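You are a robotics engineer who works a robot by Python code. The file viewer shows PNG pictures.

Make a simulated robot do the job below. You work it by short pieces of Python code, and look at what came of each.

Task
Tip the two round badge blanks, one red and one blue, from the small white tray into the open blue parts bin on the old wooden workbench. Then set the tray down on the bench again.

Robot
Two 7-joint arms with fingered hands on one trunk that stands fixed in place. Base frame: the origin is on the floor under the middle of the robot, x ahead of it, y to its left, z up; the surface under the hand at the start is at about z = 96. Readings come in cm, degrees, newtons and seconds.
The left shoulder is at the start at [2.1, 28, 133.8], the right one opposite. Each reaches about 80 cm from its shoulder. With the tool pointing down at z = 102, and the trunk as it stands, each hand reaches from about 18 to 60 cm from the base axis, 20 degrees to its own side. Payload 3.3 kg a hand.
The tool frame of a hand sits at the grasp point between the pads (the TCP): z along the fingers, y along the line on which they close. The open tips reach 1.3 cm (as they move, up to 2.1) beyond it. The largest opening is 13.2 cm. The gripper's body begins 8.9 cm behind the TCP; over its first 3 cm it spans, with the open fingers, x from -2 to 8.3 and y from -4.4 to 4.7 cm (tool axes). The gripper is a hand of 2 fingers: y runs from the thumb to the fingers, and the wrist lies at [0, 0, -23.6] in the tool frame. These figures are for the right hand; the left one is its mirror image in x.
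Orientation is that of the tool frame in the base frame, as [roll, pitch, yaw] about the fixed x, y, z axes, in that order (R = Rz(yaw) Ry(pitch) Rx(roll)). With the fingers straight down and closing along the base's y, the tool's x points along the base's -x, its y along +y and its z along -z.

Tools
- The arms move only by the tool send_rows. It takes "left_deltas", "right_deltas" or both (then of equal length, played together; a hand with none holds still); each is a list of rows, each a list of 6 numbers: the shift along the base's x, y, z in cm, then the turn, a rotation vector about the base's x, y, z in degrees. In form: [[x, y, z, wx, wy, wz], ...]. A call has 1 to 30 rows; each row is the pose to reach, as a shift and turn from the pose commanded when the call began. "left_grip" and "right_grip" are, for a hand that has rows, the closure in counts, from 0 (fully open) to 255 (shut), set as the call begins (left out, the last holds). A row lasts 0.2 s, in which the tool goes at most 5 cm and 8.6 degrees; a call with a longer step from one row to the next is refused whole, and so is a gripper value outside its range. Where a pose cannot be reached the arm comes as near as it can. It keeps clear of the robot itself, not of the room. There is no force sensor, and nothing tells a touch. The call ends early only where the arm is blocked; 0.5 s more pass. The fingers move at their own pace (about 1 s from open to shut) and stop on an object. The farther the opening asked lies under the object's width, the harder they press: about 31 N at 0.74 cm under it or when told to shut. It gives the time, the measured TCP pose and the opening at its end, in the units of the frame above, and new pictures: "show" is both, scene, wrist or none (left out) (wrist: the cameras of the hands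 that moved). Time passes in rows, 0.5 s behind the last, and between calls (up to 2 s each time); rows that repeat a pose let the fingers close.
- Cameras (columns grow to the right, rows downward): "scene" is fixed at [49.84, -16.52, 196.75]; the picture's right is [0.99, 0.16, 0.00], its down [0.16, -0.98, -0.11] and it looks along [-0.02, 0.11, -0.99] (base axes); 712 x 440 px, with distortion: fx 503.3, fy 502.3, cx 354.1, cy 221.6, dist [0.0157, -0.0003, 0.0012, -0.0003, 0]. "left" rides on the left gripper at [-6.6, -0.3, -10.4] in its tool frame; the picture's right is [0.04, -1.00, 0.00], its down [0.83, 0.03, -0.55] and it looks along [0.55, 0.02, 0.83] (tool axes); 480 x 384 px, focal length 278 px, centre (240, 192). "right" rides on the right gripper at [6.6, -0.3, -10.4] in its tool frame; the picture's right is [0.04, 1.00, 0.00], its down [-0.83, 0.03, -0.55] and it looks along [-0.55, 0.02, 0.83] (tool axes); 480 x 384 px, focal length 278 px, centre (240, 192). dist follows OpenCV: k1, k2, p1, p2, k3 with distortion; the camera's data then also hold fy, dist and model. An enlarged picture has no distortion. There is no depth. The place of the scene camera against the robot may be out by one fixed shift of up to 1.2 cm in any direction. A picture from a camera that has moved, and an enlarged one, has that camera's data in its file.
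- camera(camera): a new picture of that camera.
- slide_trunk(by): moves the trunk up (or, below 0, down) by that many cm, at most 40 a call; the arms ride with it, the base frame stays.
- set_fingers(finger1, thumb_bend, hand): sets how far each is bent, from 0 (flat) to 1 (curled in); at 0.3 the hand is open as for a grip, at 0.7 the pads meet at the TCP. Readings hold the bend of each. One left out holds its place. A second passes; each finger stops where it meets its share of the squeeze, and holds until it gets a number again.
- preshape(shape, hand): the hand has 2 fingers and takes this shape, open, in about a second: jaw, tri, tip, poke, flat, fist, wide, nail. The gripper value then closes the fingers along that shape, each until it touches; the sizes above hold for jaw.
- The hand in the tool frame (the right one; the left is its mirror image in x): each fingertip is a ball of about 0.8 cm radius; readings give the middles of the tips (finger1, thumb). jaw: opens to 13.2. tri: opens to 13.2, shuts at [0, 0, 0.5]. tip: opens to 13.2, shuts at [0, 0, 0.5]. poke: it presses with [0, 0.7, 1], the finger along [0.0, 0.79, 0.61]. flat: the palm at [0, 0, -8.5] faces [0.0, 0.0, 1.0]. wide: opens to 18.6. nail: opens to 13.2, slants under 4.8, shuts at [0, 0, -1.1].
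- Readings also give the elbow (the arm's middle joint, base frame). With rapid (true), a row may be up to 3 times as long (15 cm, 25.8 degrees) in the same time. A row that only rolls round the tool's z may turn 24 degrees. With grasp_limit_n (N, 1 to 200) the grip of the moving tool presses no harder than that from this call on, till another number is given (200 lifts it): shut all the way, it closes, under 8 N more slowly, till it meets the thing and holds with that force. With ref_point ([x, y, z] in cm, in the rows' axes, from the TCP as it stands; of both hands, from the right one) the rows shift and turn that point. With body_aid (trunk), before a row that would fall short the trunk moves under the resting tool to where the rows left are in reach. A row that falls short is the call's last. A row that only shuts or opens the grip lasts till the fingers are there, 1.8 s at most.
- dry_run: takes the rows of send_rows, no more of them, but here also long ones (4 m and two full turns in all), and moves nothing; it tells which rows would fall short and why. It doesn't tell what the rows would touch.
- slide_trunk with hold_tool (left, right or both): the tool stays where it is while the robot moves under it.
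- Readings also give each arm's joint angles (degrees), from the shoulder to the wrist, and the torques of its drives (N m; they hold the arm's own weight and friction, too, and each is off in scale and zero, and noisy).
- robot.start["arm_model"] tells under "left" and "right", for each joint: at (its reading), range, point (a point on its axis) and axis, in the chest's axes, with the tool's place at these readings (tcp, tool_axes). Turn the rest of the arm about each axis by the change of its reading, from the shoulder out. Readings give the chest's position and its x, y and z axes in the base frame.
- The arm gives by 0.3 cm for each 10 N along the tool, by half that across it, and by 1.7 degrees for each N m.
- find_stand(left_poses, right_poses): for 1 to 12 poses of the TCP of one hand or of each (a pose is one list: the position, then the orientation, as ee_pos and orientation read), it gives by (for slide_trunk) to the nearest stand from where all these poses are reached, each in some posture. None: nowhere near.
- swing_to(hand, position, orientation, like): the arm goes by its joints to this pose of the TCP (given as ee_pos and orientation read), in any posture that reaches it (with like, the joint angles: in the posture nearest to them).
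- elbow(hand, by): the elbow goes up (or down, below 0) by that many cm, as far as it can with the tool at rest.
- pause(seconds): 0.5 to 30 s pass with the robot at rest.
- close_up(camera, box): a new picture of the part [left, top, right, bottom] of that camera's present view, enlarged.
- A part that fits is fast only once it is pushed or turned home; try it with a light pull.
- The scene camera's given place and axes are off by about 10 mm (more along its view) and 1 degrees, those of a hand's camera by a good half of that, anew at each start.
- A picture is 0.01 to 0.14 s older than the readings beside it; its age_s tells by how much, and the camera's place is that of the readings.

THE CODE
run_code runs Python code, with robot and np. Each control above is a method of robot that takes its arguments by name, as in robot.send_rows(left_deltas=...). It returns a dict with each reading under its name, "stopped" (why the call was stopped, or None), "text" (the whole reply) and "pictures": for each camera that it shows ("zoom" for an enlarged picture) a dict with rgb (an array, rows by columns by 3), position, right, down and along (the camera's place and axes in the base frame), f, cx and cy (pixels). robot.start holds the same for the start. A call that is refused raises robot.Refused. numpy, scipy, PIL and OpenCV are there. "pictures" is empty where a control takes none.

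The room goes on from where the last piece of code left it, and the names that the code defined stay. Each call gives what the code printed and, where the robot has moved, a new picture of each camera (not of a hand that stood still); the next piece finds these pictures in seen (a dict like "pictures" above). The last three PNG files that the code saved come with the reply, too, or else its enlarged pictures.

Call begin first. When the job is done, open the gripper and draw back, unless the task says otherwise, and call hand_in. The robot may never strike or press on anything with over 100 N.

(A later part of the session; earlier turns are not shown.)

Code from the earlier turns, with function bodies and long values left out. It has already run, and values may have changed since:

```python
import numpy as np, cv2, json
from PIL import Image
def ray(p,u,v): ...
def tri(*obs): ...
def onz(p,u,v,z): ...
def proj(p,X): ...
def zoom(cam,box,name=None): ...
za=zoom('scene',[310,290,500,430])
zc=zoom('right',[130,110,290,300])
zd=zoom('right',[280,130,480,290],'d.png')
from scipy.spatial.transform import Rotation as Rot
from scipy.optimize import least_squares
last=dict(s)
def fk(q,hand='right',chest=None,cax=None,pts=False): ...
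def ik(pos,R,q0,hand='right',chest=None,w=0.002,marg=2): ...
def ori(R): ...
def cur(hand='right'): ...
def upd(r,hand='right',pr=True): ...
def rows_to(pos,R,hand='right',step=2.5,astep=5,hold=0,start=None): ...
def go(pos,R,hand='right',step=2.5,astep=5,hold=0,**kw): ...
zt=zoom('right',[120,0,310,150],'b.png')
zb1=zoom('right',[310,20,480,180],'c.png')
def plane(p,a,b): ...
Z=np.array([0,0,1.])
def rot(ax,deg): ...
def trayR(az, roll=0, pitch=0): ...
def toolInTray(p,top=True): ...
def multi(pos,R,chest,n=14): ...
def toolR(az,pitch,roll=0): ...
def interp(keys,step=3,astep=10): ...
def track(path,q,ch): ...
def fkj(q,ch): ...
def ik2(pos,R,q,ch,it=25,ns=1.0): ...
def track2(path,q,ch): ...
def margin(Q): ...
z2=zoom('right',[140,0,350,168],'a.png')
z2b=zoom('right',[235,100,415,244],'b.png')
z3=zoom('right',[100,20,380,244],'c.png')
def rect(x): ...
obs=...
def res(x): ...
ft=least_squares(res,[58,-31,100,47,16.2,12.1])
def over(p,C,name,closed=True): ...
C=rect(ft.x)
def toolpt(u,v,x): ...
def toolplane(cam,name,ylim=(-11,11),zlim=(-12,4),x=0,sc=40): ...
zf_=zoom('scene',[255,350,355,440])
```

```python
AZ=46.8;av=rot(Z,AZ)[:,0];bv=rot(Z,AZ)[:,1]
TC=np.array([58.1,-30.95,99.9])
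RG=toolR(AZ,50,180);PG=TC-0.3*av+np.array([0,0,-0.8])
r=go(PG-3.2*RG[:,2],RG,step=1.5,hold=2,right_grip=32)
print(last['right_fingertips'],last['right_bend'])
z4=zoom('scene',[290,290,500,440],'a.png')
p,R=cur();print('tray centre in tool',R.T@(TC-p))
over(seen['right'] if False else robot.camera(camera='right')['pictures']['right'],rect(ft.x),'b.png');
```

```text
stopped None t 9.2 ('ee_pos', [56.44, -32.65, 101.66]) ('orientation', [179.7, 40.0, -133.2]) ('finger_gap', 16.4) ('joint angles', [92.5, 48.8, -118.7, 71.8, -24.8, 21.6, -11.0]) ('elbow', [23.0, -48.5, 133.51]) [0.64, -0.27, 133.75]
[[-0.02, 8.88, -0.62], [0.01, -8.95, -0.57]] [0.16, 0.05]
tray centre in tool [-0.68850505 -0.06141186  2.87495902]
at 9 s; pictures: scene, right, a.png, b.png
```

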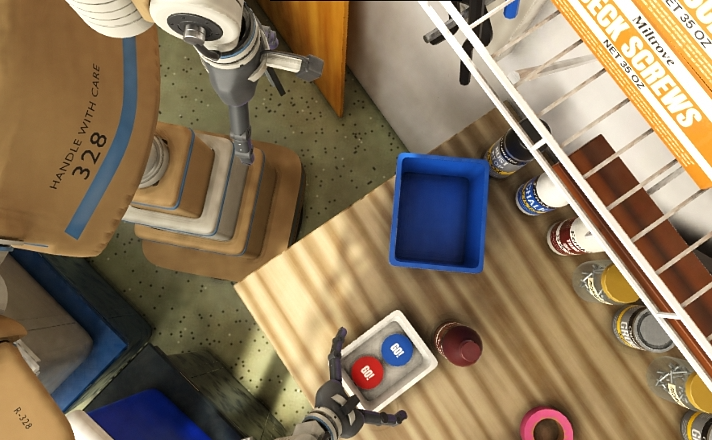

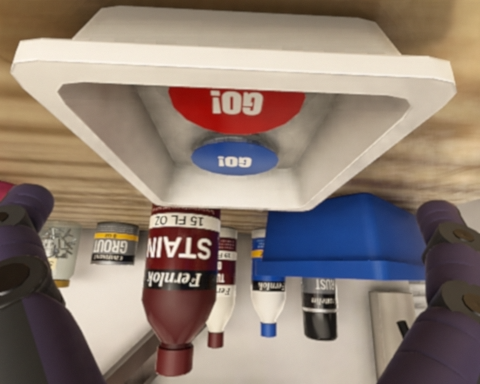

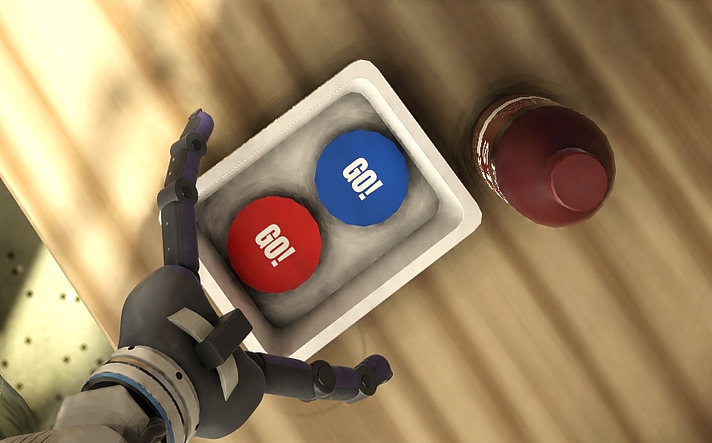

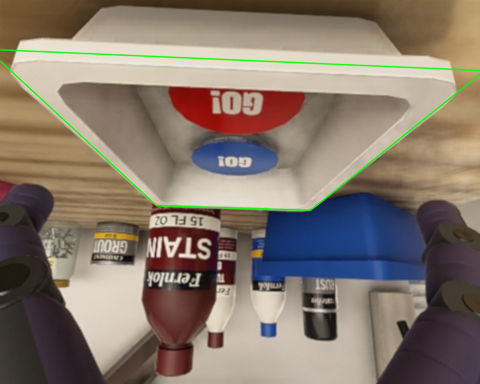

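```python
PG=TC-0.8*av+np.array([0,0,-1.1])
r=go(PG,RG,step=0.8,hold=2)
z5=zoom('scene',[290,290,500,440],'a.png')
keys=[(PG+[-1.5,-1.5,5],toolR(AZ,50,180)),([53,-34,116],toolR(40,50,180)),([54,-12,116],toolR(25,50,180)),([61,-3,116],toolR(22,50,180)),([61,-3,116],toolR(22,50,120)),([61,-3,116],toolR(22,48,60)),([61,-3,116],toolR(22,40,15)),([62,-3,114],toolR(22,10,15))]
def keyrows(keys,hand='right'):
    p0,R0_=cur(hand);rows=[];prev=np.zeros(3)
    for p,R in keys:
        rv=np.degrees(Rot.from_matrix(R@R0_.T).as_rotvec());n=np.linalg.norm(rv)
        if n>1e-6:
            alt=rv*(n-360)/n
            if np.linalg.norm(alt-prev)<np.linalg.norm(rv-prev): rv=alt
        prev=rv;rows.append(np.r_[np.array(p)-p0,rv].round(3).tolist())
    return rows
print(robot.dry_run(right_deltas=keyrows(keys))['text'])
```

```text
stopped None t 10.7 ('ee_pos', [57.43, -31.68, 98.72]) ('orientation', [-179.9, 39.9, -133.5]) ('finger_gap', 16.4) ('joint angles', [87.4, 44.8, -117.8, 66.5, -21.7, 21.0, -10.9]) ('elbow', [24.23, -46.84, 131.28]) [0.67, -0.26, 133.75]
every row is in reach
right fingertips at the last pose, as now bent (base frame): [[64.5, -11.2, 111.9], [58.7, 5.1, 116.4]]
at 11 s; pictures: scene, right, a.png
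```

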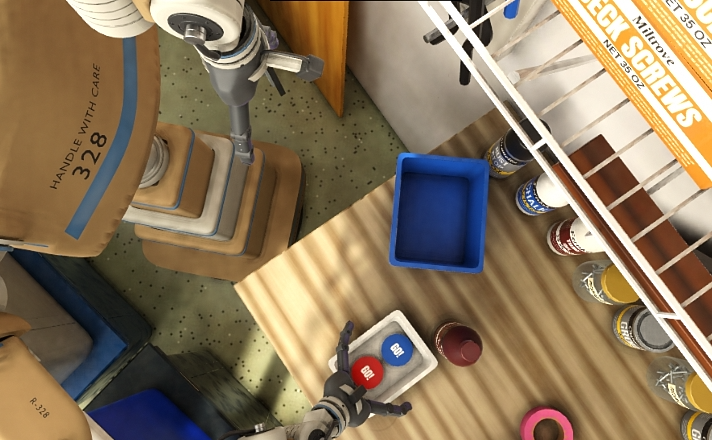

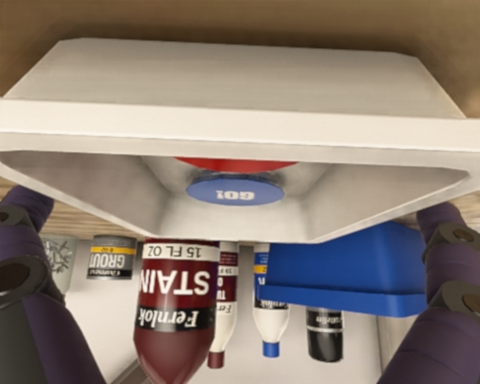

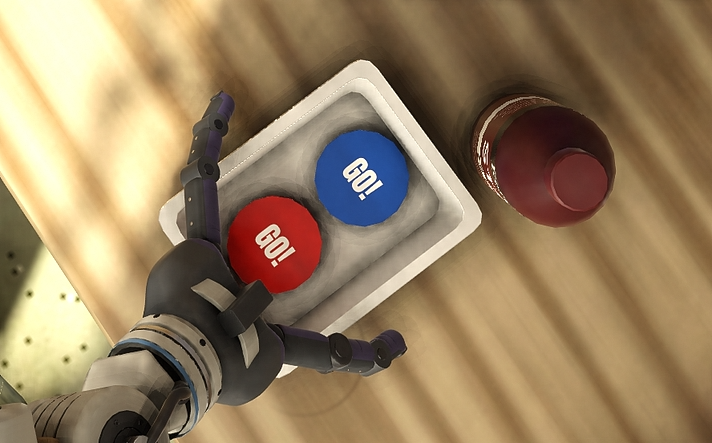

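```python
PG=TC-0.2*av+np.array([0,0,-1.0])
r=go(PG,RG,step=0.5,hold=1)
r=upd(robot.send_rows(right_deltas=[[0]*6]*3,right_grip=62))
r=upd(robot.send_rows(right_deltas=[[0]*6]*6,right_grip=255,grasp_limit_n=20))
print(r['text'])
z5=zoom('scene',[290,290,500,440],'a.png')
```

```text
stopped None t 11.5 ('ee_pos', [58.06, -30.94, 98.95]) ('orientation', [180.0, 39.9, -133.0]) ('finger_gap', 16.4) ('joint angles', [87.4, 43.1, -117.6, 64.6, -22.0, 22.1, -10.8]) ('elbow', [25.11, -45.92, 131.14]) [0.68, -0.24, 133.75]
stopped None t 13.0 ('ee_pos', [58.06, -30.95, 98.94]) ('orientation', [-179.9, 39.9, -133.0]) ('finger_gap', 13.87) ('joint angles', [87.4, 43.1, -117.6, 64.7, -22.0, 22.0, -10.8]) ('elbow', [24.58, -46.19, 131.07]) [0.67, -0.25, 133.75]
stopped None t 15.5 ('ee_pos', [58.06, -30.94, 98.9]) ('orientation', [180.0, 39.9, -133.0]) ('finger_gap', 11.28) ('joint angles', [87.3, 43.1, -117.6, 64.6, -21.9, 22.0, -10.8]) ('elbow', [25.11, -46.03, 131.49]) [0.69, -0.26, 133.75]
t: 15.5
left_ee_pos: [34.55, 2.51, 135.94]
left_orientation: [179.9, -0.2, 179.9]
left_finger_gap: 13.2
left_shape: jaw
left_bend: [0.3, 0.3]
left_fingertips: [[-0.03, 7.37, 0.5], [-0.06, -7.47, 0.43]]
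left_joint angles: [158.7, -18.1, -134.0, 65.0, -54.1, 85.5, -95.3]
left_joint torques: [8.7, 7.09, -0.23, -4.16, 0.0, -0.16, -0.04]
left_elbow: [13.91, 17.05, 158.15]
right_ee_pos: [58.06, -30.94, 98.9]
right_orientation: [180.0, 39.9, -133.0]
right_finger_gap: 11.28
right_shape: wide
right_bend: [0.37, 0.36]
right_fingertips: [[0.01, 6.2, 0.63], [0.07, -6.61, 0.47]]
right_joint angles: [87.3, 43.1, -117.6, 64.6, -21.9, 22.0, -10.8]
right_joint torques: [11.08, 0.02, 4.81, -0.62, 1.01, 0.07, 0.04]
right_elbow: [25.11, -46.03, 131.49]
right joints allow a turn about the tool's z of: [360.0, -180.0]
trunk travel left (down, up): [-61.9, 14.2]
chest position: [0.69, -0.26, 133.75]
chest axes: [[1.0, 0.0, -0.0073], [0.0, 1.0, 0.0021], [0.0073, -0.0021, 1.0]]
at 16 s; pictures: scene, right, a.png
```

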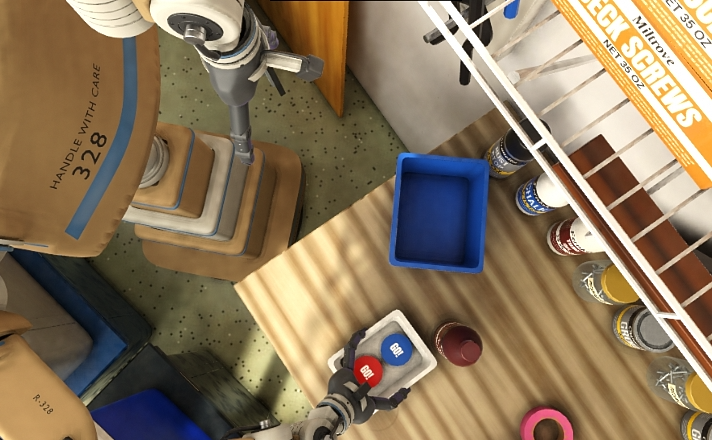

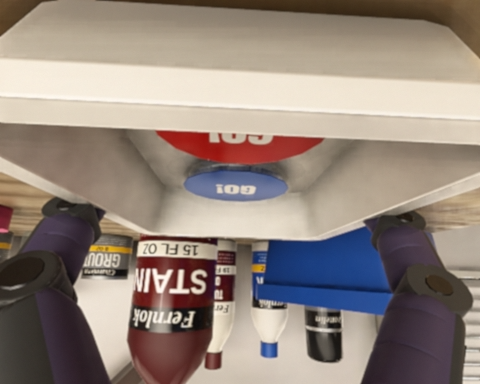

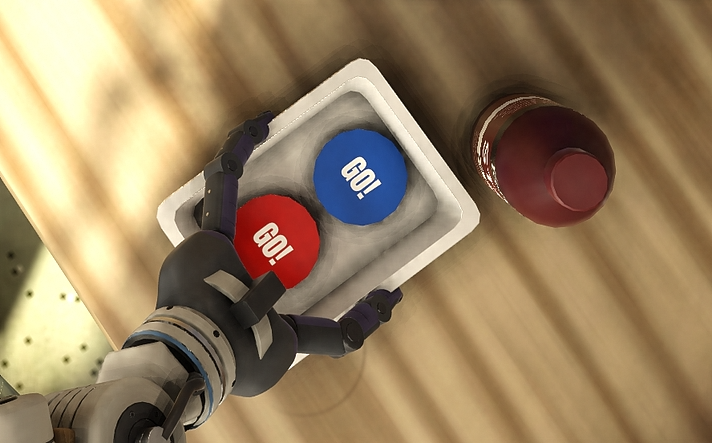

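```python
WG=seen['right'];pG,RGm=cur()
r=go(pG+np.array([0,0,3])-0.8*av,RGm,step=0.6,hold=2)
print(last['right_fingertips'],last['right_joint torques'])
z6=zoom('scene',[290,290,500,440],'a.png')
```

```text
stopped None t 17.2 ('ee_pos', [57.62, -31.57, 101.94]) ('orientation', [-179.9, 39.9, -133.0]) ('finger_gap', 11.18) ('joint angles', [92.9, 46.2, -119.5, 69.9, -24.2, 21.7, -9.5]) ('elbow', [24.02, -47.07, 133.36]) [0.68, -0.28, 133.79]
[[-0.02, 6.12, 0.61], [-0.02, -6.48, 0.56]] [10.64, -0.99, 4.97, -0.96, 1.02, 0.15, 0.06]
at 17 s; pictures: scene, right, a.png
```

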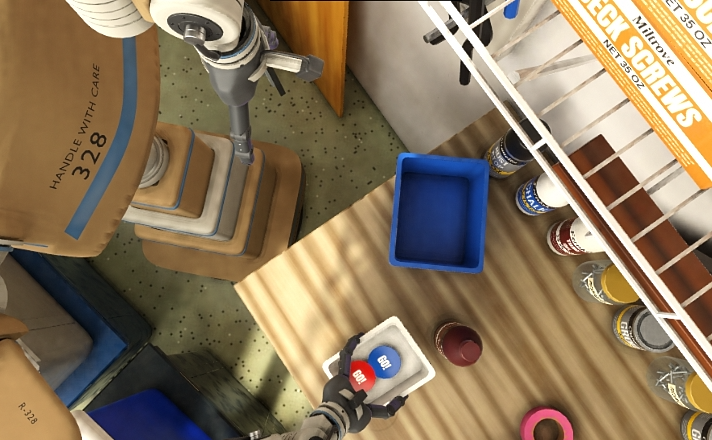

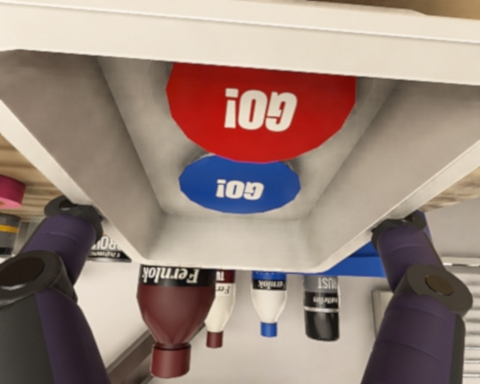

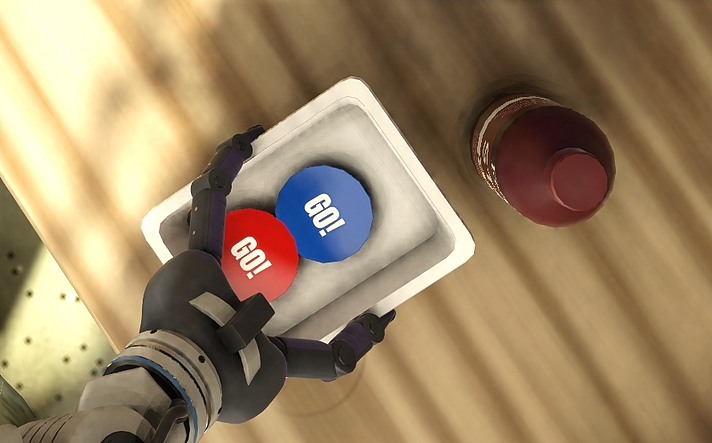

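```python
W1=seen['right']
r=upd(robot.pause(seconds=3))
W2=robot.camera(camera='right')['pictures']['right']
print(np.abs(W1['rgb'].astype(int)-W2['rgb']).mean())
zoom('right',[20,170,150,280],'a.png');zoom('right',[330,180,460,290],'b.png');zoom('scene',[325,320,415,420],'c.png')
def trayfit(obs,x0,L=16.68,W=12.83):
    def corners(x):
        Rr=rot(Z,x[3])@rot([0,1,0],x[4])@rot([1,0,0],x[5])
        return np.array([x[:3]+Rr@np.array([i*L/2,j*W/2,0]) for i,j in((1,1),(1,-1),(-1,-1),(-1,1))])
    def res(x):
        C=corners(x);o=[]
        for p,e,u in obs:
            c,d=ray(p,*u);n=np.cross(C[e]-c,C[(e+1)%4]-c);o.append(d@n/np.linalg.norm(n)*278)
        return o
    f=least_squares(res,x0);return f.x,f.fun
print(trayfit([(WG,0,(150,236)),(WG,0,(320,240)),(WG,1,(0,173)),(WG,1,(125,230)),(WG,3,(480,186)),(WG,3,(335,236)),(WG,2,(0,96)),(WG,2,(480,119))],[58,-31,100,47,0,0]))
print(trayfit([(W1,0,(150,267)),(W1,0,(315,272)),(W1,1,(0,133)),(W1,1,(130,258)),(W1,3,(480,166)),(W1,3,(335,264)),(W1,2,(0,18)),(W1,2,(480,44))],[58,-31,103,47,-10,0]))
```

```text
stopped None t 20.2 ('ee_pos', [57.63, -31.56, 101.93]) ('orientation', [-179.9, 39.9, -133.0]) ('finger_gap', 11.18) ('joint angles', [92.9, 46.2, -119.5, 69.9, -24.2, 21.7, -9.5]) ('elbow', [24.21, -47.44, 133.32]) [0.68, -0.27, 133.79]
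4.238603153935185
(array([ 58.15798451, -30.73520143, 100.05804479,  45.38765898,
         0.17700878,  -0.53149577]), array([ 0.64496043,  0.62995295,  0.18338796, -0.77797411,  0.16887891,
       -0.83477355,  0.045482  ,  0.02578773]))
(array([ 57.25316679, -31.54047849, 103.49490445,  45.75712036,
       -12.23211068,  -0.65388676]), array([ 0.71420557, -0.98498251,  0.43523784, -0.7638771 , -0.50462003,
        1.07497784,  0.68787779, -0.74653495]))
at 20 s; pictures: scene, a.png, b.png, c.png
```

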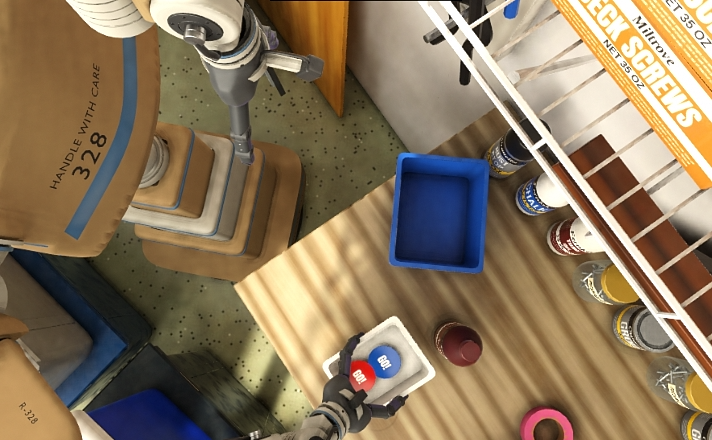

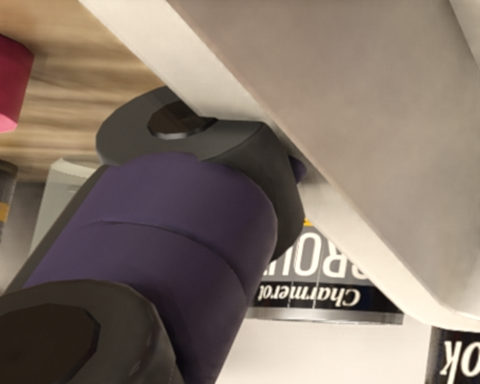

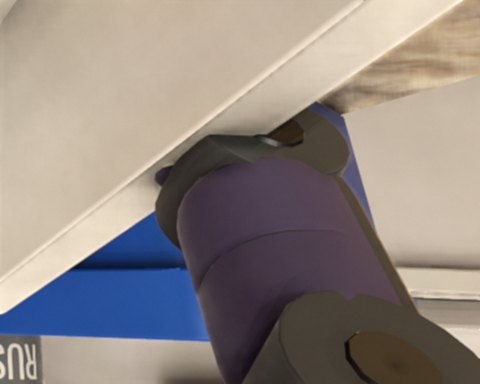

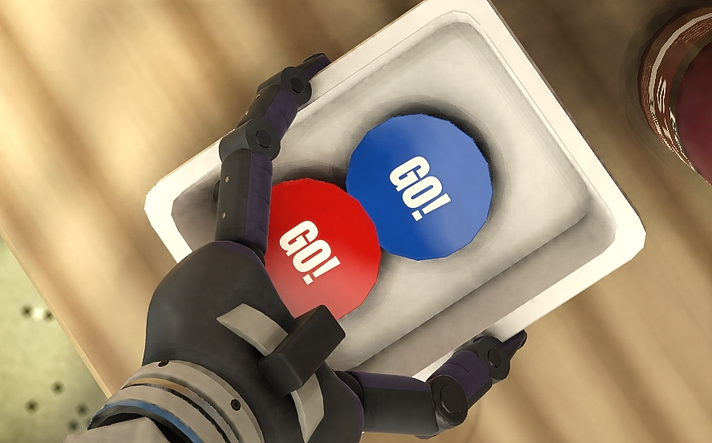

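```python
p,R=cur()
Rn=rot(bv,12)@R;pn=p-1.5*av+np.array([0,0,1.0])
print(robot.dry_run(right_deltas=rows_to(pn,Rn,astep=2))['text'])
r=go(pn,Rn,astep=2,hold=2)
W3=robot.camera(camera='right')['pictures']['right']
Image.fromarray(np.hstack([W1['rgb'],W2['rgb'],W3['rgb']])).save('a.png')
```

```text
every row is in reach
right fingertips at the last pose, as now bent (base frame): [[52.2, -28.3, 102.4], [61.4, -37.0, 102.5]]
stopped None t 21.9 ('ee_pos', [56.5, -32.61, 102.97]) ('orientation', [179.7, 28.0, -133.2]) ('finger_gap', 11.18) ('joint angles', [100.3, 39.4, -124.2, 66.3, -37.8, 24.6, -7.9]) ('elbow', [26.01, -44.71, 136.44]) [0.69, -0.25, 133.79]
at 22 s; pictures: scene, right, a.png
```

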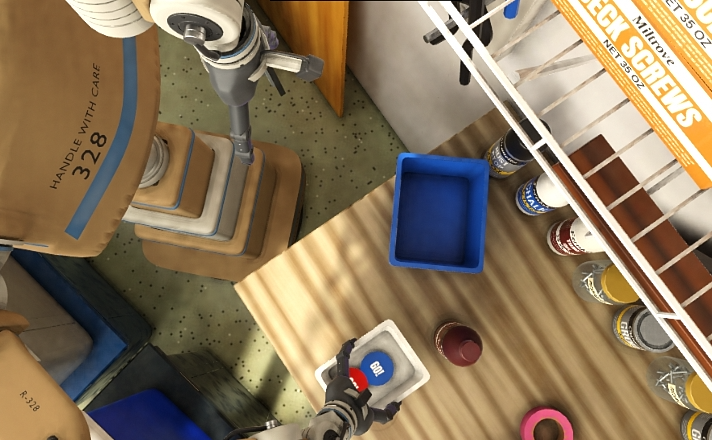

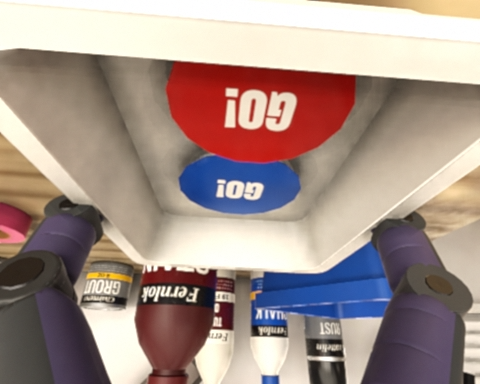

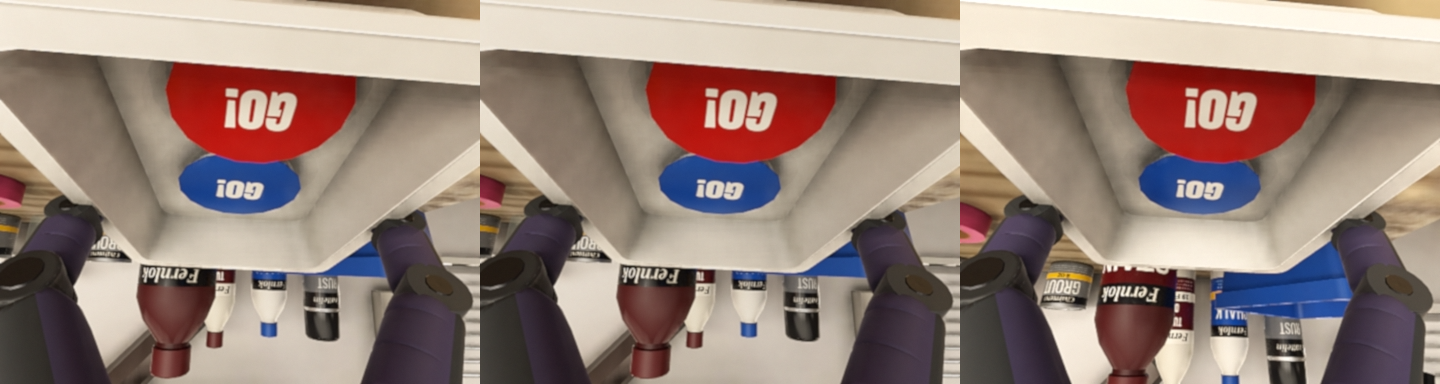

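```python
p1=np.array([57.62,-31.57,101.94]);R1m=Rot.from_euler('xyz',[-179.9,39.9,-133.0],degrees=True).as_matrix()
Tc=np.array([57.25,-31.54,103.49])-0.5*av-np.array([0,0,.45]);Tr=trayR(46,0,-12.4)
tH=R1m.T@(Tc-p1);RH=R1m.T@Tr
TP=np.array([[i*8.35,j*6.42,0] for i,j in((1,1),(1,-1),(-1,-1),(-1,1))]+[[i*6.95,j*5,-3.35] for i,j in((1,1),(1,-1),(-1,-1),(-1,1))])
def traypts(p,R): return p+R@tH+(R@RH@TP.T).T
def tilt(R): return np.degrees(np.arccos((R@RH)[2,2]))
def place(R,xy,zmin):
    p=np.array([xy[0],xy[1],0.]);p[2]=zmin-traypts(p,R)[:,2].min();return p,R
A0=16
carry=[(np.array([54,-35,110.]),toolR(AZ,58,180)),(np.array([53,-33,118.]),toolR(38,55,180)),(np.array([54,-14,118.]),toolR(22,52,180)),place(toolR(A0,50,180),(59.5,-5),109.5)]
roll=[place(toolR(A0,50,150),(59.5,-5.5),108.5),place(toolR(A0,50,120),(59.5,-6),108),place(toolR(A0,50,90),(60,-6),108),place(toolR(A0,50,60),(61,-6),108),place(toolR(A0,50,30),(62,-5),108),place(toolR(A0,48,5),(62,-4),108)]
def lipplace(R,xy,zmin):
    p,_=place(R,(0,0),zmin);T=traypts(p,R);p[:2]+=np.array(xy)-T[:2,:2].mean(0);return p,R
pour=[lipplace(toolR(A0,P,5),(64.5,-2.5),107.5) for P in(45,35,25,15,5,0)]
for p,R in carry+roll+pour:
    T=traypts(p,R);dn=(R@RH)[2]
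    print(p.round(1),'tilt %.0f'%tilt(R),'downhill a,b',(-dn[:2]).round(2),'low rim corner',T[T[:4,2].argmin()].round(1),'lipmid',T[:2].mean(0).round(1),'top %.0f'%T[:,2].max(),'max x+y %.0f'%(T[:,0]+T[:,1]).max())
ch=last['chest position']
Q,E=track2(interp([cur()]+carry+roll+pour),np.array(last['right_joint angles']),ch)
print(E.max(),margin(Q).round(0),np.abs(np.diff(Q,axis=0)).max().round(0));print(Q[::4].round(0))
print(robot.dry_run(right_deltas=keyrows(carry+roll+pour))['text'])
```

```text
[ 54. -35. 110.] tilt 5 downhill a,b [-0.08  0.  ] low rim corner [ 43.  -36.7 110.5] lipmid [ 59.2 -29.2 111.8] top 112 max x+y 30
[ 53. -33. 118.] tilt 7 downhill a,b [-0.13  0.  ] low rim corner [ 41.8 -33.  118.1] lipmid [ 58.9 -28.2 120.2] top 120 max x+y 32
[ 54. -14. 118.] tilt 10 downhill a,b [-0.18 -0.  ] low rim corner [ 47.9 -22.9 117.6] lipmid [ 60.9 -11.  120.6] top 121 max x+y 54
[ 59.5  -5.  113.2] tilt 12 downhill a,b [-0.22 -0.  ] low rim corner [ 52.5 -13.2 112.5] lipmid [ 66.6  -2.8 116.1] top 116 max x+y 68
[ 59.5  -5.5 113.3] tilt 21 downhill a,b [-0.15  0.32] low rim corner [ 48.6  -6.2 111. ] lipmid [6.480e+01 1.000e-01 1.155e+02] top 118 max x+y 66
[ 59.5  -6.  113.1] tilt 34 downhill a,b [0.06 0.56] low rim corner [ 57.    3.6 109.9] lipmid [ 61.9   1.6 113.5] top 118 max x+y 66
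[ 60.   -6.  115.1] tilt 47 downhill a,b [0.34 0.65] low rim corner [ 54.7   0.4 108.9] lipmid [ 59.4   1.7 113. ] top 123 max x+y 67
[ 61.   -6.  116.2] tilt 58 downhill a,b [0.63 0.57] low rim corner [ 54.7  -4.3 108.1] lipmid [ 57.9  -0.2 111.7] top 126 max x+y 65
[ 62.   -5.  116.4] tilt 65 downhill a,b [0.84 0.34] low rim corner [ 56.8  -8.4 108. ] lipmid [ 57.7  -2.4 110.2] top 126 max x+y 64
[ 62.   -4.  115.4] tilt 69 downhill a,b [0.93 0.07] low rim corner [ 59.5 -10.9 108. ] lipmid [ 58.1  -4.6 108.5] top 125 max x+y 67
[ 68.   -2.  115.1] tilt 72 downhill a,b [0.95 0.08] low rim corner [ 65.9  -8.8 107.5] lipmid [ 64.5  -2.5 108. ] top 124 max x+y 74
[ 66.8  -2.4 115.7] tilt 82 downhill a,b [0.99 0.09] low rim corner [ 66.   -8.7 107.5] lipmid [ 64.5  -2.5 108.1] top 125 max x+y 71
[ 65.5  -2.7 116. ] tilt 92 downhill a,b [0.99 0.1 ] low rim corner [ 66.1  -8.7 107.5] lipmid [ 64.5  -2.5 108.1] top 125 max x+y 70
[ 64.2  -3.1 116.1] tilt 102 downhill a,b [0.97 0.1 ] low rim corner [ 66.2  -8.7 107.5] lipmid [ 64.5  -2.5 108.1] top 125 max x+y 69
[ 62.8  -3.5 115.9] tilt 112 downhill a,b [0.92 0.1 ] low rim corner [ 66.3  -8.6 107.5] lipmid [ 64.5  -2.5 108.1] top 124 max x+y 68
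[ 62.2  -3.7 115.7] tilt 117 downhill a,b [0.88 0.1 ] low rim corner [ 66.3  -8.6 107.5] lipmid [ 64.5  -2.5 108.1] top 124 max x+y 68
0.003253452752597763 [54.  7.  4. 25. 27. 50. 18.] 20.0
[[  98.   39. -121.   64.  -40.   25.  -10.]
 [ 109.   53. -112.   81.  -52.   20.   -8.]
 [ 115.   50. -107.   96.  -55.    7.   17.]
 [ 114.   32. -106.  100.  -56.   -7.   45.]
 [ 108.   10. -109.   81.  -54.  -12.   54.]
 [ 108.    4. -114.   74.  -50.  -10.   27.]
 [ 109.    4. -116.   75.  -49.  -10.   -2.]
 [ 112.    3. -118.   72.  -48.   -5.  -42.]
 [ 112.   -0. -119.   66.  -47.   -1.  -84.]
 [ 110.   -2. -119.   65.  -46.   -4. -118.]
 [ 101.   -6. -115.   47.  -40.   -9. -131.]
 [  97.    9. -121.   83.   -9.  -51. -138.]]
every row is in reach
right fingertips at the last pose, as now bent (base frame): [[64.5, -9.4, 115.1], [60.8, 2.6, 116.2]]
at 22 s; pictures: scene
```

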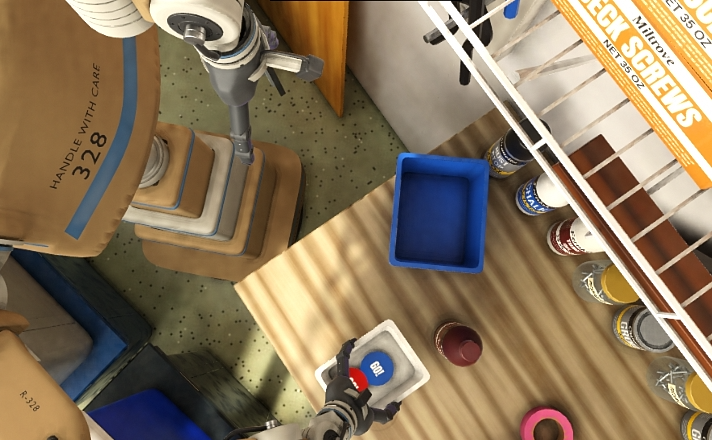

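```python
def play(keys,step=2.0,astep=4,hold=1,**kw):
    path=interp([cur()]+list(keys),step,astep)[1:]
    while path:
        part,path=path[:30-hold],path[30-hold:]
        rows=keyrows(part);rows+=[rows[-1]]*(hold if not path else 0)
        r=upd(robot.send_rows(right_deltas=rows,**kw))
        err=np.linalg.norm(cur()[0]-part[-1][0])
        if r['stopped'] or err>1: print('SHORT',err,r['text']);return False
    return True
ok=play(carry[:3],step=1.6,astep=3)
Wc=robot.camera(camera='right')['pictures']['right']
```

```text
stopped None t 27.1 ('ee_pos', [54.0, -13.98, 118.05]) ('orientation', [-179.6, 37.9, -158.1]) ('finger_gap', 11.17) ('joint angles', [117.5, 25.8, -110.0, 100.1, -55.3, -8.0, 53.6]) ('elbow', [26.84, -38.63, 145.82]) [0.62, -0.15, 133.88]
at 27 s; pictures: scene, right
```

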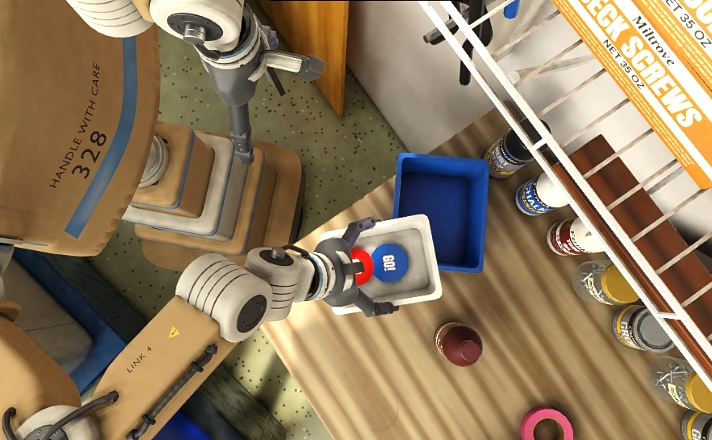

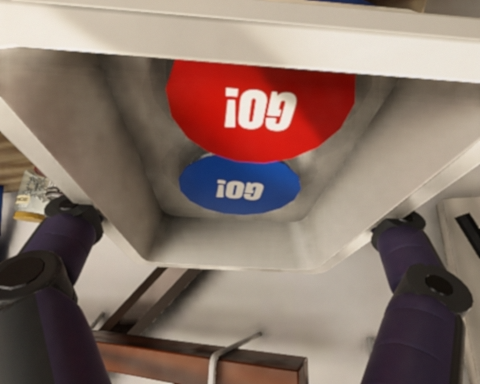

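```python
pl,Rl=cur('left');r=go(pl+np.array([-2,8,0]),Rl,hand='left')
K=[place(toolR(A0,49,180),(61,-6),111),place(toolR(A0,47,150),(62,-6.5),108.5),place(toolR(A0,45,120),(63,-7),108),place(toolR(A0,44,90),(64,-7),108),place(toolR(A0,43,60),(65,-6),108),place(toolR(A0,43,30),(66,-4.5),108),lipplace(toolR(A0,42,5),(63.5,-3),107.6)]
pour=[lipplace(toolR(A0,P,5),(64.5,-2.7),107.4) for P in(32,22,12,4)]
for p,R in K+pour:
    T=traypts(p,R);cam=p+R@np.array([8.3,0,-10.4])
    print(p.round(1),'tilt %.0f'%tilt(R),'far-left',T[0].round(1),'far-right',T[1].round(1),'top %.0f'%T[:,2].max(),'cam',cam.round(0))
print(robot.dry_run(right_deltas=keyrows(K+pour))['text'])
ok=play(K[:3],step=1.5,astep=4)
```

```text
stopped None t 28.9 ('ee_pos', [32.27, 10.71, 135.84]) ('orientation', [179.9, -0.1, 179.9]) ('finger_gap', 13.2) ('joint angles', [163.6, -1.4, -129.2, 85.8, -58.2, 75.8, -97.6]) ('elbow', [11.98, 25.2, 161.23]) [0.54, -0.04, 133.75]
[ 61.   -6.  114.8] tilt 13 far-left [ 66.4   2.4 117.8] far-right [ 69.7 -10.  117.8] top 118 cam [ 48. -10. 117.]
[ 62.   -6.5 113.7] tilt 23 far-left [ 63.4   3.8 114. ] far-right [ 70.8  -5.7 118.4] top 118 cam [ 51. -14. 116.]
[ 63.   -7.  112.9] tilt 38 far-left [ 60.8   2.7 109.8] far-right [ 70.   -1.5 117.7] top 118 cam [ 55. -17. 117.]
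[ 64.   -7.  115.1] tilt 52 far-left [ 59.3  -0.4 108.6] far-right [ 67.8   1.9 117.9] top 123 cam [ 59. -17. 122.]
[ 65.   -6.  116.7] tilt 64 far-left [ 59.7  -4.1 108. ] far-right [ 65.2   4.  116.3] top 127 cam [ 62. -14. 127.]
[ 66.   -4.5 117. ] tilt 72 far-left [ 61.9  -7.6 108. ] far-right [ 63.    4.2 112.9] top 127 cam [ 65.  -9. 129.]
[ 66.7  -2.6 115.4] tilt 75 far-left [ 64.9  -9.2 107.6] far-right [ 62.1   3.2 108.6] top 125 cam [ 65.  -4. 129.]
[ 66.4  -2.7 115.7] tilt 85 far-left [ 66.   -8.9 107.4] far-right [ 63.    3.5 108.6] top 125 cam [ 62.  -5. 128.]
[ 65.1  -3.1 116. ] tilt 95 far-left [ 66.1  -8.9 107.4] far-right [ 62.9   3.5 108.6] top 125 cam [ 59.  -6. 128.]
[ 63.8  -3.4 115.9] tilt 105 far-left [ 66.2  -8.9 107.4] far-right [ 62.8   3.5 108.7] top 125 cam [ 56.  -6. 126.]
[ 62.7  -3.7 115.7] tilt 113 far-left [ 66.3  -8.8 107.4] far-right [ 62.7   3.4 108.7] top 124 cam [ 53.  -7. 125.]
every row is in reach
right fingertips at the last pose, as now bent (base frame): [[64.9, -9.6, 115.1], [61.4, 2.4, 116.2]]
stopped None t 34.8 ('ee_pos', [62.9, -7.09, 112.81]) ('orientation', [-138.9, 20.8, -96.0]) ('finger_gap', 11.17) ('joint angles', [109.7, 4.2, -124.7, 73.4, -37.8, -10.4, -2.2]) ('elbow', [30.31, -27.93, 142.02]) [0.62, -0.02, 133.63]
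at 35 s; pictures: scene, right, left
```

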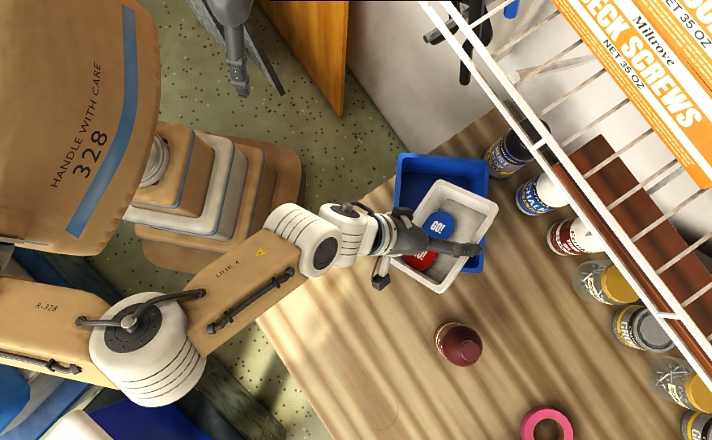

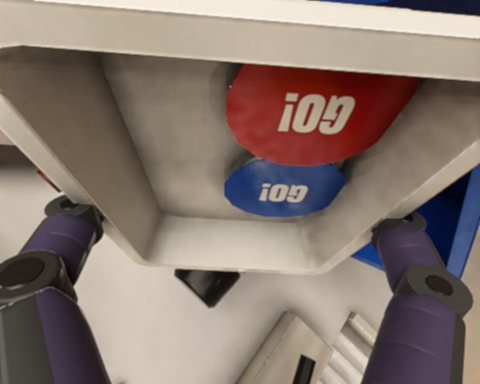

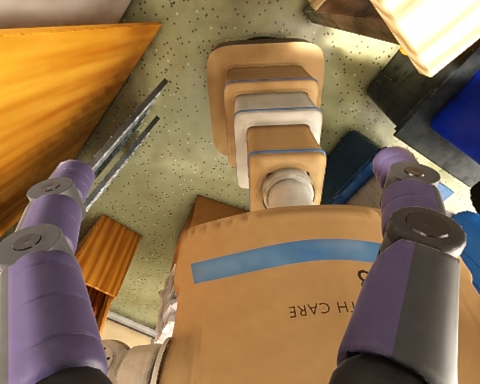

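```python
ok=play(K[3:5],step=1.0,astep=3)
zoom('scene',[340,130,540,300],'a.png');
```

```text
stopped None t 39.3 ('ee_pos', [65.08, -6.06, 116.77]) ('orientation', [-137.4, -21.3, -52.4]) ('finger_gap', 11.17) ('joint angles', [112.1, 1.0, -124.2, 65.6, -38.7, -4.6, -63.6]) ('elbow', [29.68, -26.13, 142.79]) [0.64, -0.02, 133.55]
at 39 s; pictures: scene, right, a.png
```

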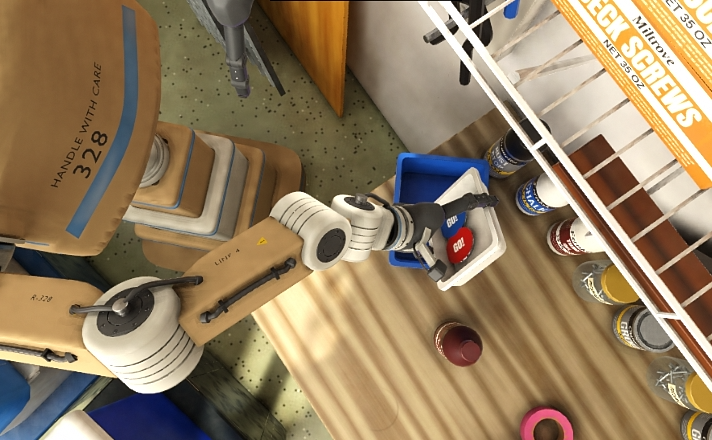

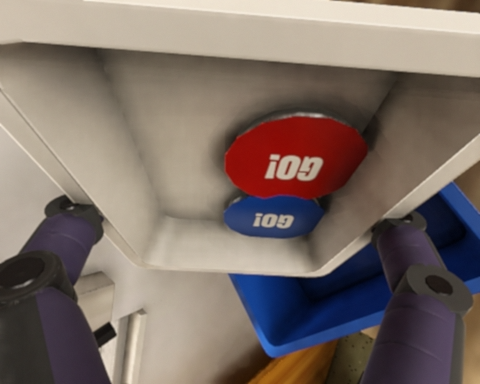

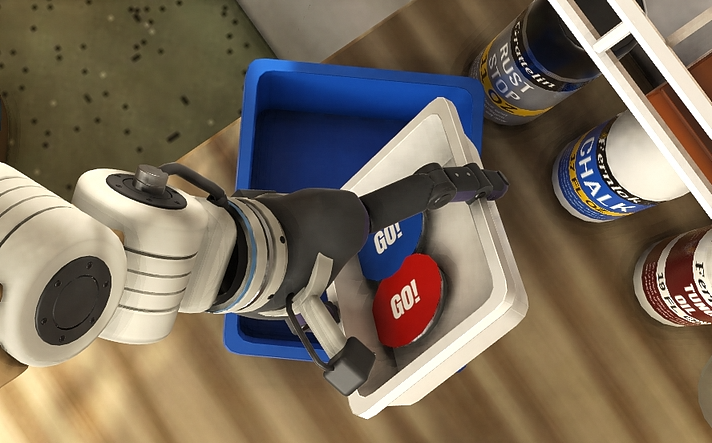

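```python
K[5]=place(toolR(A0,44,30),(66,-4),108);K[6]=lipplace(toolR(A0,43,8),(63.5,-2),107.4)
ok=play(K[5:7],step=1.0,astep=3)
zoom('scene',[340,130,540,300],'a.png');
```

```text
stopped None t 44.0 ('ee_pos', [66.74, -2.0, 115.42]) ('orientation', [-170.9, -46.5, 3.8]) ('finger_gap', 11.17) ('joint angles', [107.4, -9.4, -127.5, 49.5, -37.0, 1.2, -115.5]) ('elbow', [29.59, -21.41, 140.38]) [0.63, 0.02, 133.36]
at 44 s; pictures: scene, right, a.png
```

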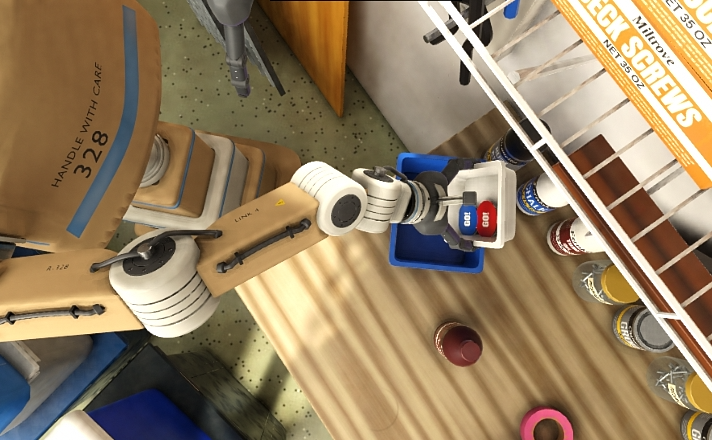

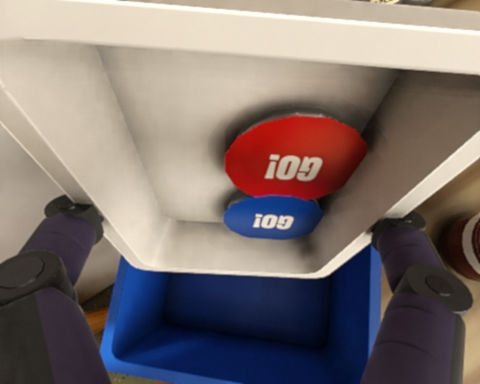

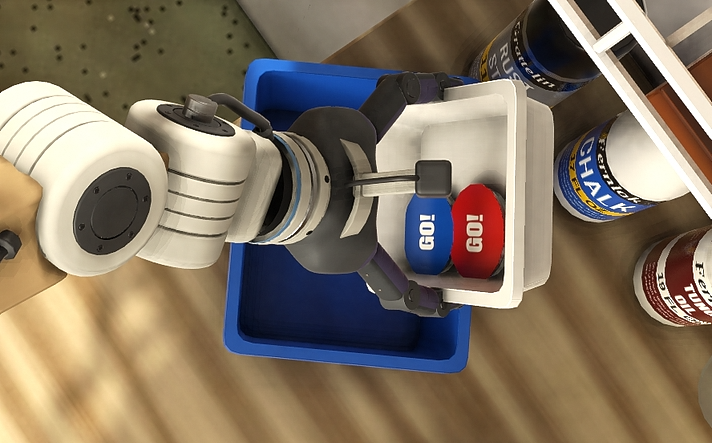

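```python
pour=[lipplace(toolR(14,37,8),(65.0,-1.8),106.9),lipplace(toolR(13,30,7),(65.7,-1.8),106.1),lipplace(toolR(12,22,6),(65.8,-1.8),105.5),lipplace(toolR(12,14,6),(65.8,-1.8),105.3)]
for p,R in pour:
    T=traypts(p,R);print(p.round(1),'tilt %.0f'%tilt(R),T[[0,1,4,5]].round(1).tolist())
print(robot.dry_run(right_deltas=keyrows(pour))['text'])
ok=play(pour,step=0.6,astep=1.6,hold=3)
zoom('scene',[340,130,540,300],'a.png');
```

```text
[ 67.6  -2.1 115.2] tilt 80 [[66.0, -8.1, 106.9], [64.0, 4.5, 108.5], [69.3, -6.2, 107.9], [67.7, 3.6, 109.2]]
[ 67.4  -2.2 114.7] tilt 87 [[66.8, -8.1, 106.1], [64.6, 4.5, 107.7], [69.9, -6.3, 107.5], [68.3, 3.5, 108.7]]
[ 66.4  -2.3 114.2] tilt 95 [[66.9, -8.1, 105.5], [64.7, 4.5, 106.9], [69.8, -6.3, 107.4], [68.1, 3.5, 108.5]]
[ 65.3  -2.6 114. ] tilt 103 [[67.0, -8.1, 105.3], [64.6, 4.5, 106.8], [69.7, -6.4, 107.6], [67.8, 3.4, 108.8]]
every row is in reach
right fingertips at the last pose, as now bent (base frame): [[67.1, -8.4, 113.2], [64.7, 3.8, 114.4]]
stopped None t 49.3 ('ee_pos', [65.47, -2.5, 113.95]) ('orientation', [-159.1, -75.1, -9.6]) ('finger_gap', 11.17) ('joint angles', [98.4, -1.2, -130.6, 75.6, -15.4, -52.1, -120.2]) ('elbow', [31.16, -25.14, 136.1]) [0.57, -0.09, 133.78]
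at 49 s; pictures: scene, right, a.png
```

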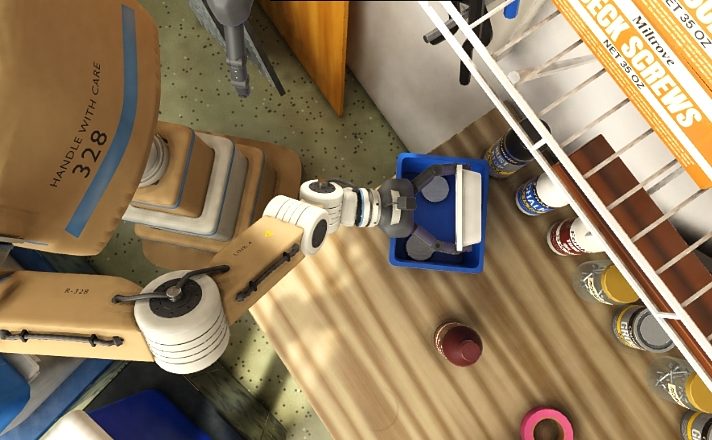

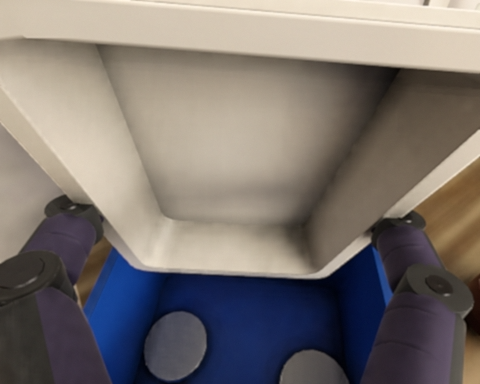

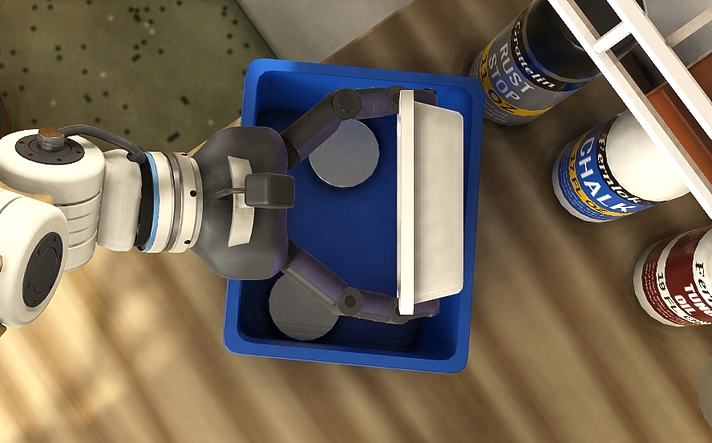

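```python
p,R=cur()
back=[(p+np.array([-1,0,3.5]),R),(np.array([62,-5,118.]),toolR(A0,38,10)),(np.array([60,-7,118.]),toolR(A0,44,60)),(np.array([58,-8,118.]),toolR(A0,46,120)),(np.array([56,-11,118.]),toolR(20,52,180))]
pth=interp([cur()]+back);print('lowest',min(traypts(*k)[:,2].min() for k in pth[2:]),'top',max(traypts(*k)[:,2].max() for k in pth))
print(robot.dry_run(right_deltas=keyrows(back))['text'])
ok=play(back[:2],step=1.2,astep=3) and play(back[2:],step=1.5,astep=6)
zoom('scene',[360,130,560,290],'a.png');
```

```text
lowest 108.73313135935268 top 128.56066716645097
every row is in reach
right fingertips at the last pose, as now bent (base frame): [[54.3, -5.2, 117.5], [58.4, -17.0, 117.6]]
stopped None t 52.6 ('ee_pos', [62.0, -5.09, 118.03]) ('orientation', [-167.1, -50.8, -0.4]) ('finger_gap', 11.17) ('joint angles', [109.0, 8.0, -111.1, 80.3, -46.1, -22.5, -114.5]) ('elbow', [29.91, -29.66, 142.55]) [0.56, -0.11, 133.78]
stopped None t 58.8 ('ee_pos', [56.21, -10.81, 117.85]) ('orientation', [-175.0, 38.0, -152.5]) ('finger_gap', 11.16) ('joint angles', [101.8, 19.4, -86.9, 86.8, -71.7, -18.0, 39.5]) ('elbow', [29.79, -34.92, 139.57]) [0.59, -0.11, 133.89]
stopped None t 59.5 ('ee_pos', [55.91, -10.94, 118.09]) ('orientation', [-179.9, 38.1, -160.2]) ('finger_gap', 11.16) ('joint angles', [101.3, 20.0, -85.4, 87.6, -72.9, -18.4, 45.5]) ('elbow', [29.87, -35.32, 139.71]) [0.59, -0.11, 133.89]
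at 60 s; pictures: scene, right, a.png
```

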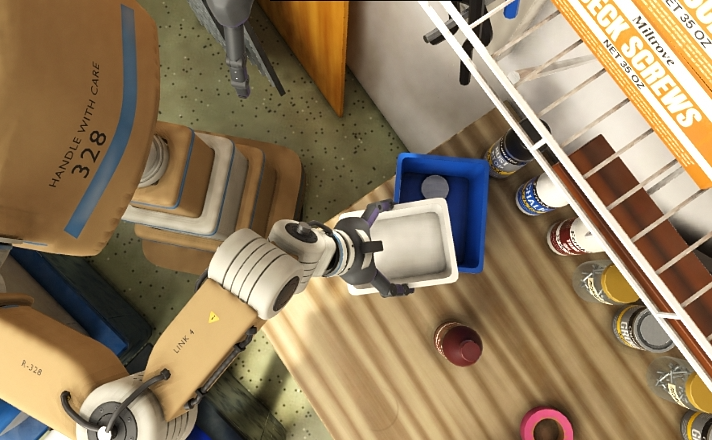

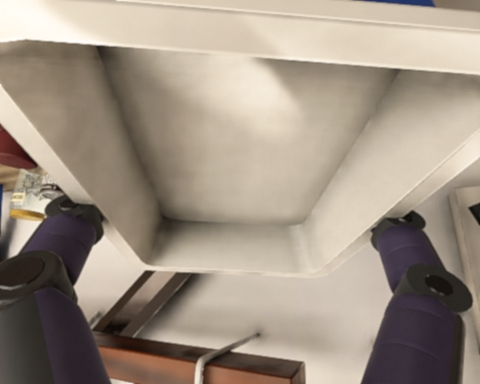

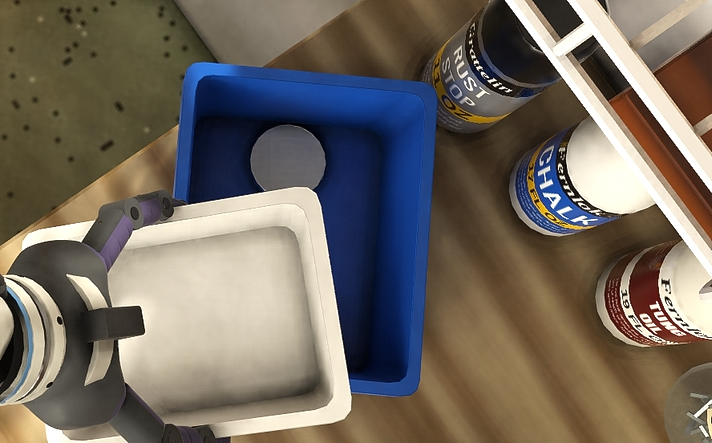

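```python
Wn=seen['right'];p,R=cur()
x,f=trayfit([(Wn,0,(150,270)),(Wn,0,(315,276)),(Wn,1,(0,127)),(Wn,1,(130,260)),(Wn,3,(480,159)),(Wn,3,(335,266)),(Wn,2,(0,3)),(Wn,2,(480,34))],[*(p+[0,0,1.5]),20,-10,0]);print(x.round(2),np.round(f,1))
bias=R1m.T@(0.5*av+np.array([0,0,.45]))
tH=R.T@(x[:3]-p)-bias;RH=R.T@(rot(Z,x[3])@rot([0,1,0],x[4])@rot([1,0,0],x[5]))
Rset=trayR(46.3,0.0,0)@RH.T
Cset=np.array([58.18,-31.0,100.0])-0.5*av-np.array([0,0,.45])-0.7*av
Pset=Cset-Rset@tH;print(Pset.round(2),ori(Rset))
keys=[(np.array([53,-16,118.]),toolR(24,53,180)),(np.array([53,-33,117.]),toolR(40,58,180)),(Pset+[-2,-2,9],Rset),(Pset+[-0.3,-0.3,2],Rset)]
print(robot.dry_run(right_deltas=keyrows(keys+[(Pset-[0,0,.3],Rset)]))['text'])
```

```text
[ 5.573e+01 -1.083e+01  1.197e+02  1.842e+01 -1.201e+01 -3.000e-02] [-0.1 -1.1  0.2  0.2 -0.4  1.4  0.4 -0.5]
[ 57.74 -31.7   98.27] [179.74, 26.1, -132.51]
every row is in reach
right fingertips at the last pose, as now bent (base frame): [[53.5, -27.3, 97.5], [62.7, -35.7, 97.5]]
at 60 s; pictures: scene
```

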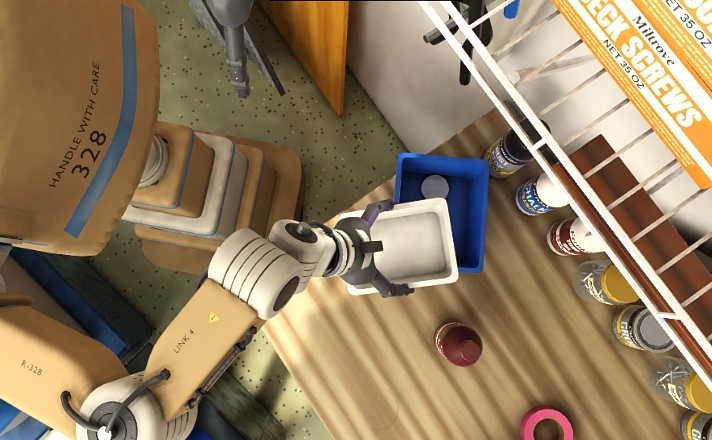

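```python
ok=play(keys[:3],step=1.8,astep=3) and play(keys[3:],step=1.0,astep=3,hold=2)
zoom('scene',[290,290,500,440],'a.png');zoom('scene',[360,130,560,290],'b.png');
print(last['right_joint torques'])
```

```text
stopped None t 64.2 ('ee_pos', [55.82, -33.79, 107.16]) ('orientation', [179.7, 26.2, -132.6]) ('finger_gap', 11.16) ('joint angles', [96.5, 41.3, -100.2, 60.4, -62.9, 18.8, -23.2]) ('elbow', [25.88, -45.22, 135.73]) [0.45, -0.12, 133.51]
stopped None t 67.0 ('ee_pos', [57.33, -31.87, 100.31]) ('orientation', [179.7, 26.2, -132.6]) ('finger_gap', 11.16) ('joint angles', [87.5, 34.6, -101.3, 51.2, -54.8, 18.6, -24.9]) ('elbow', [27.67, -42.12, 132.18]) [0.49, -0.09, 133.51]
[12.22, 0.45, 4.2, -0.28, 0.53, 0.08, 0.08]
at 67 s; pictures: scene, right, a.png, b.png
```

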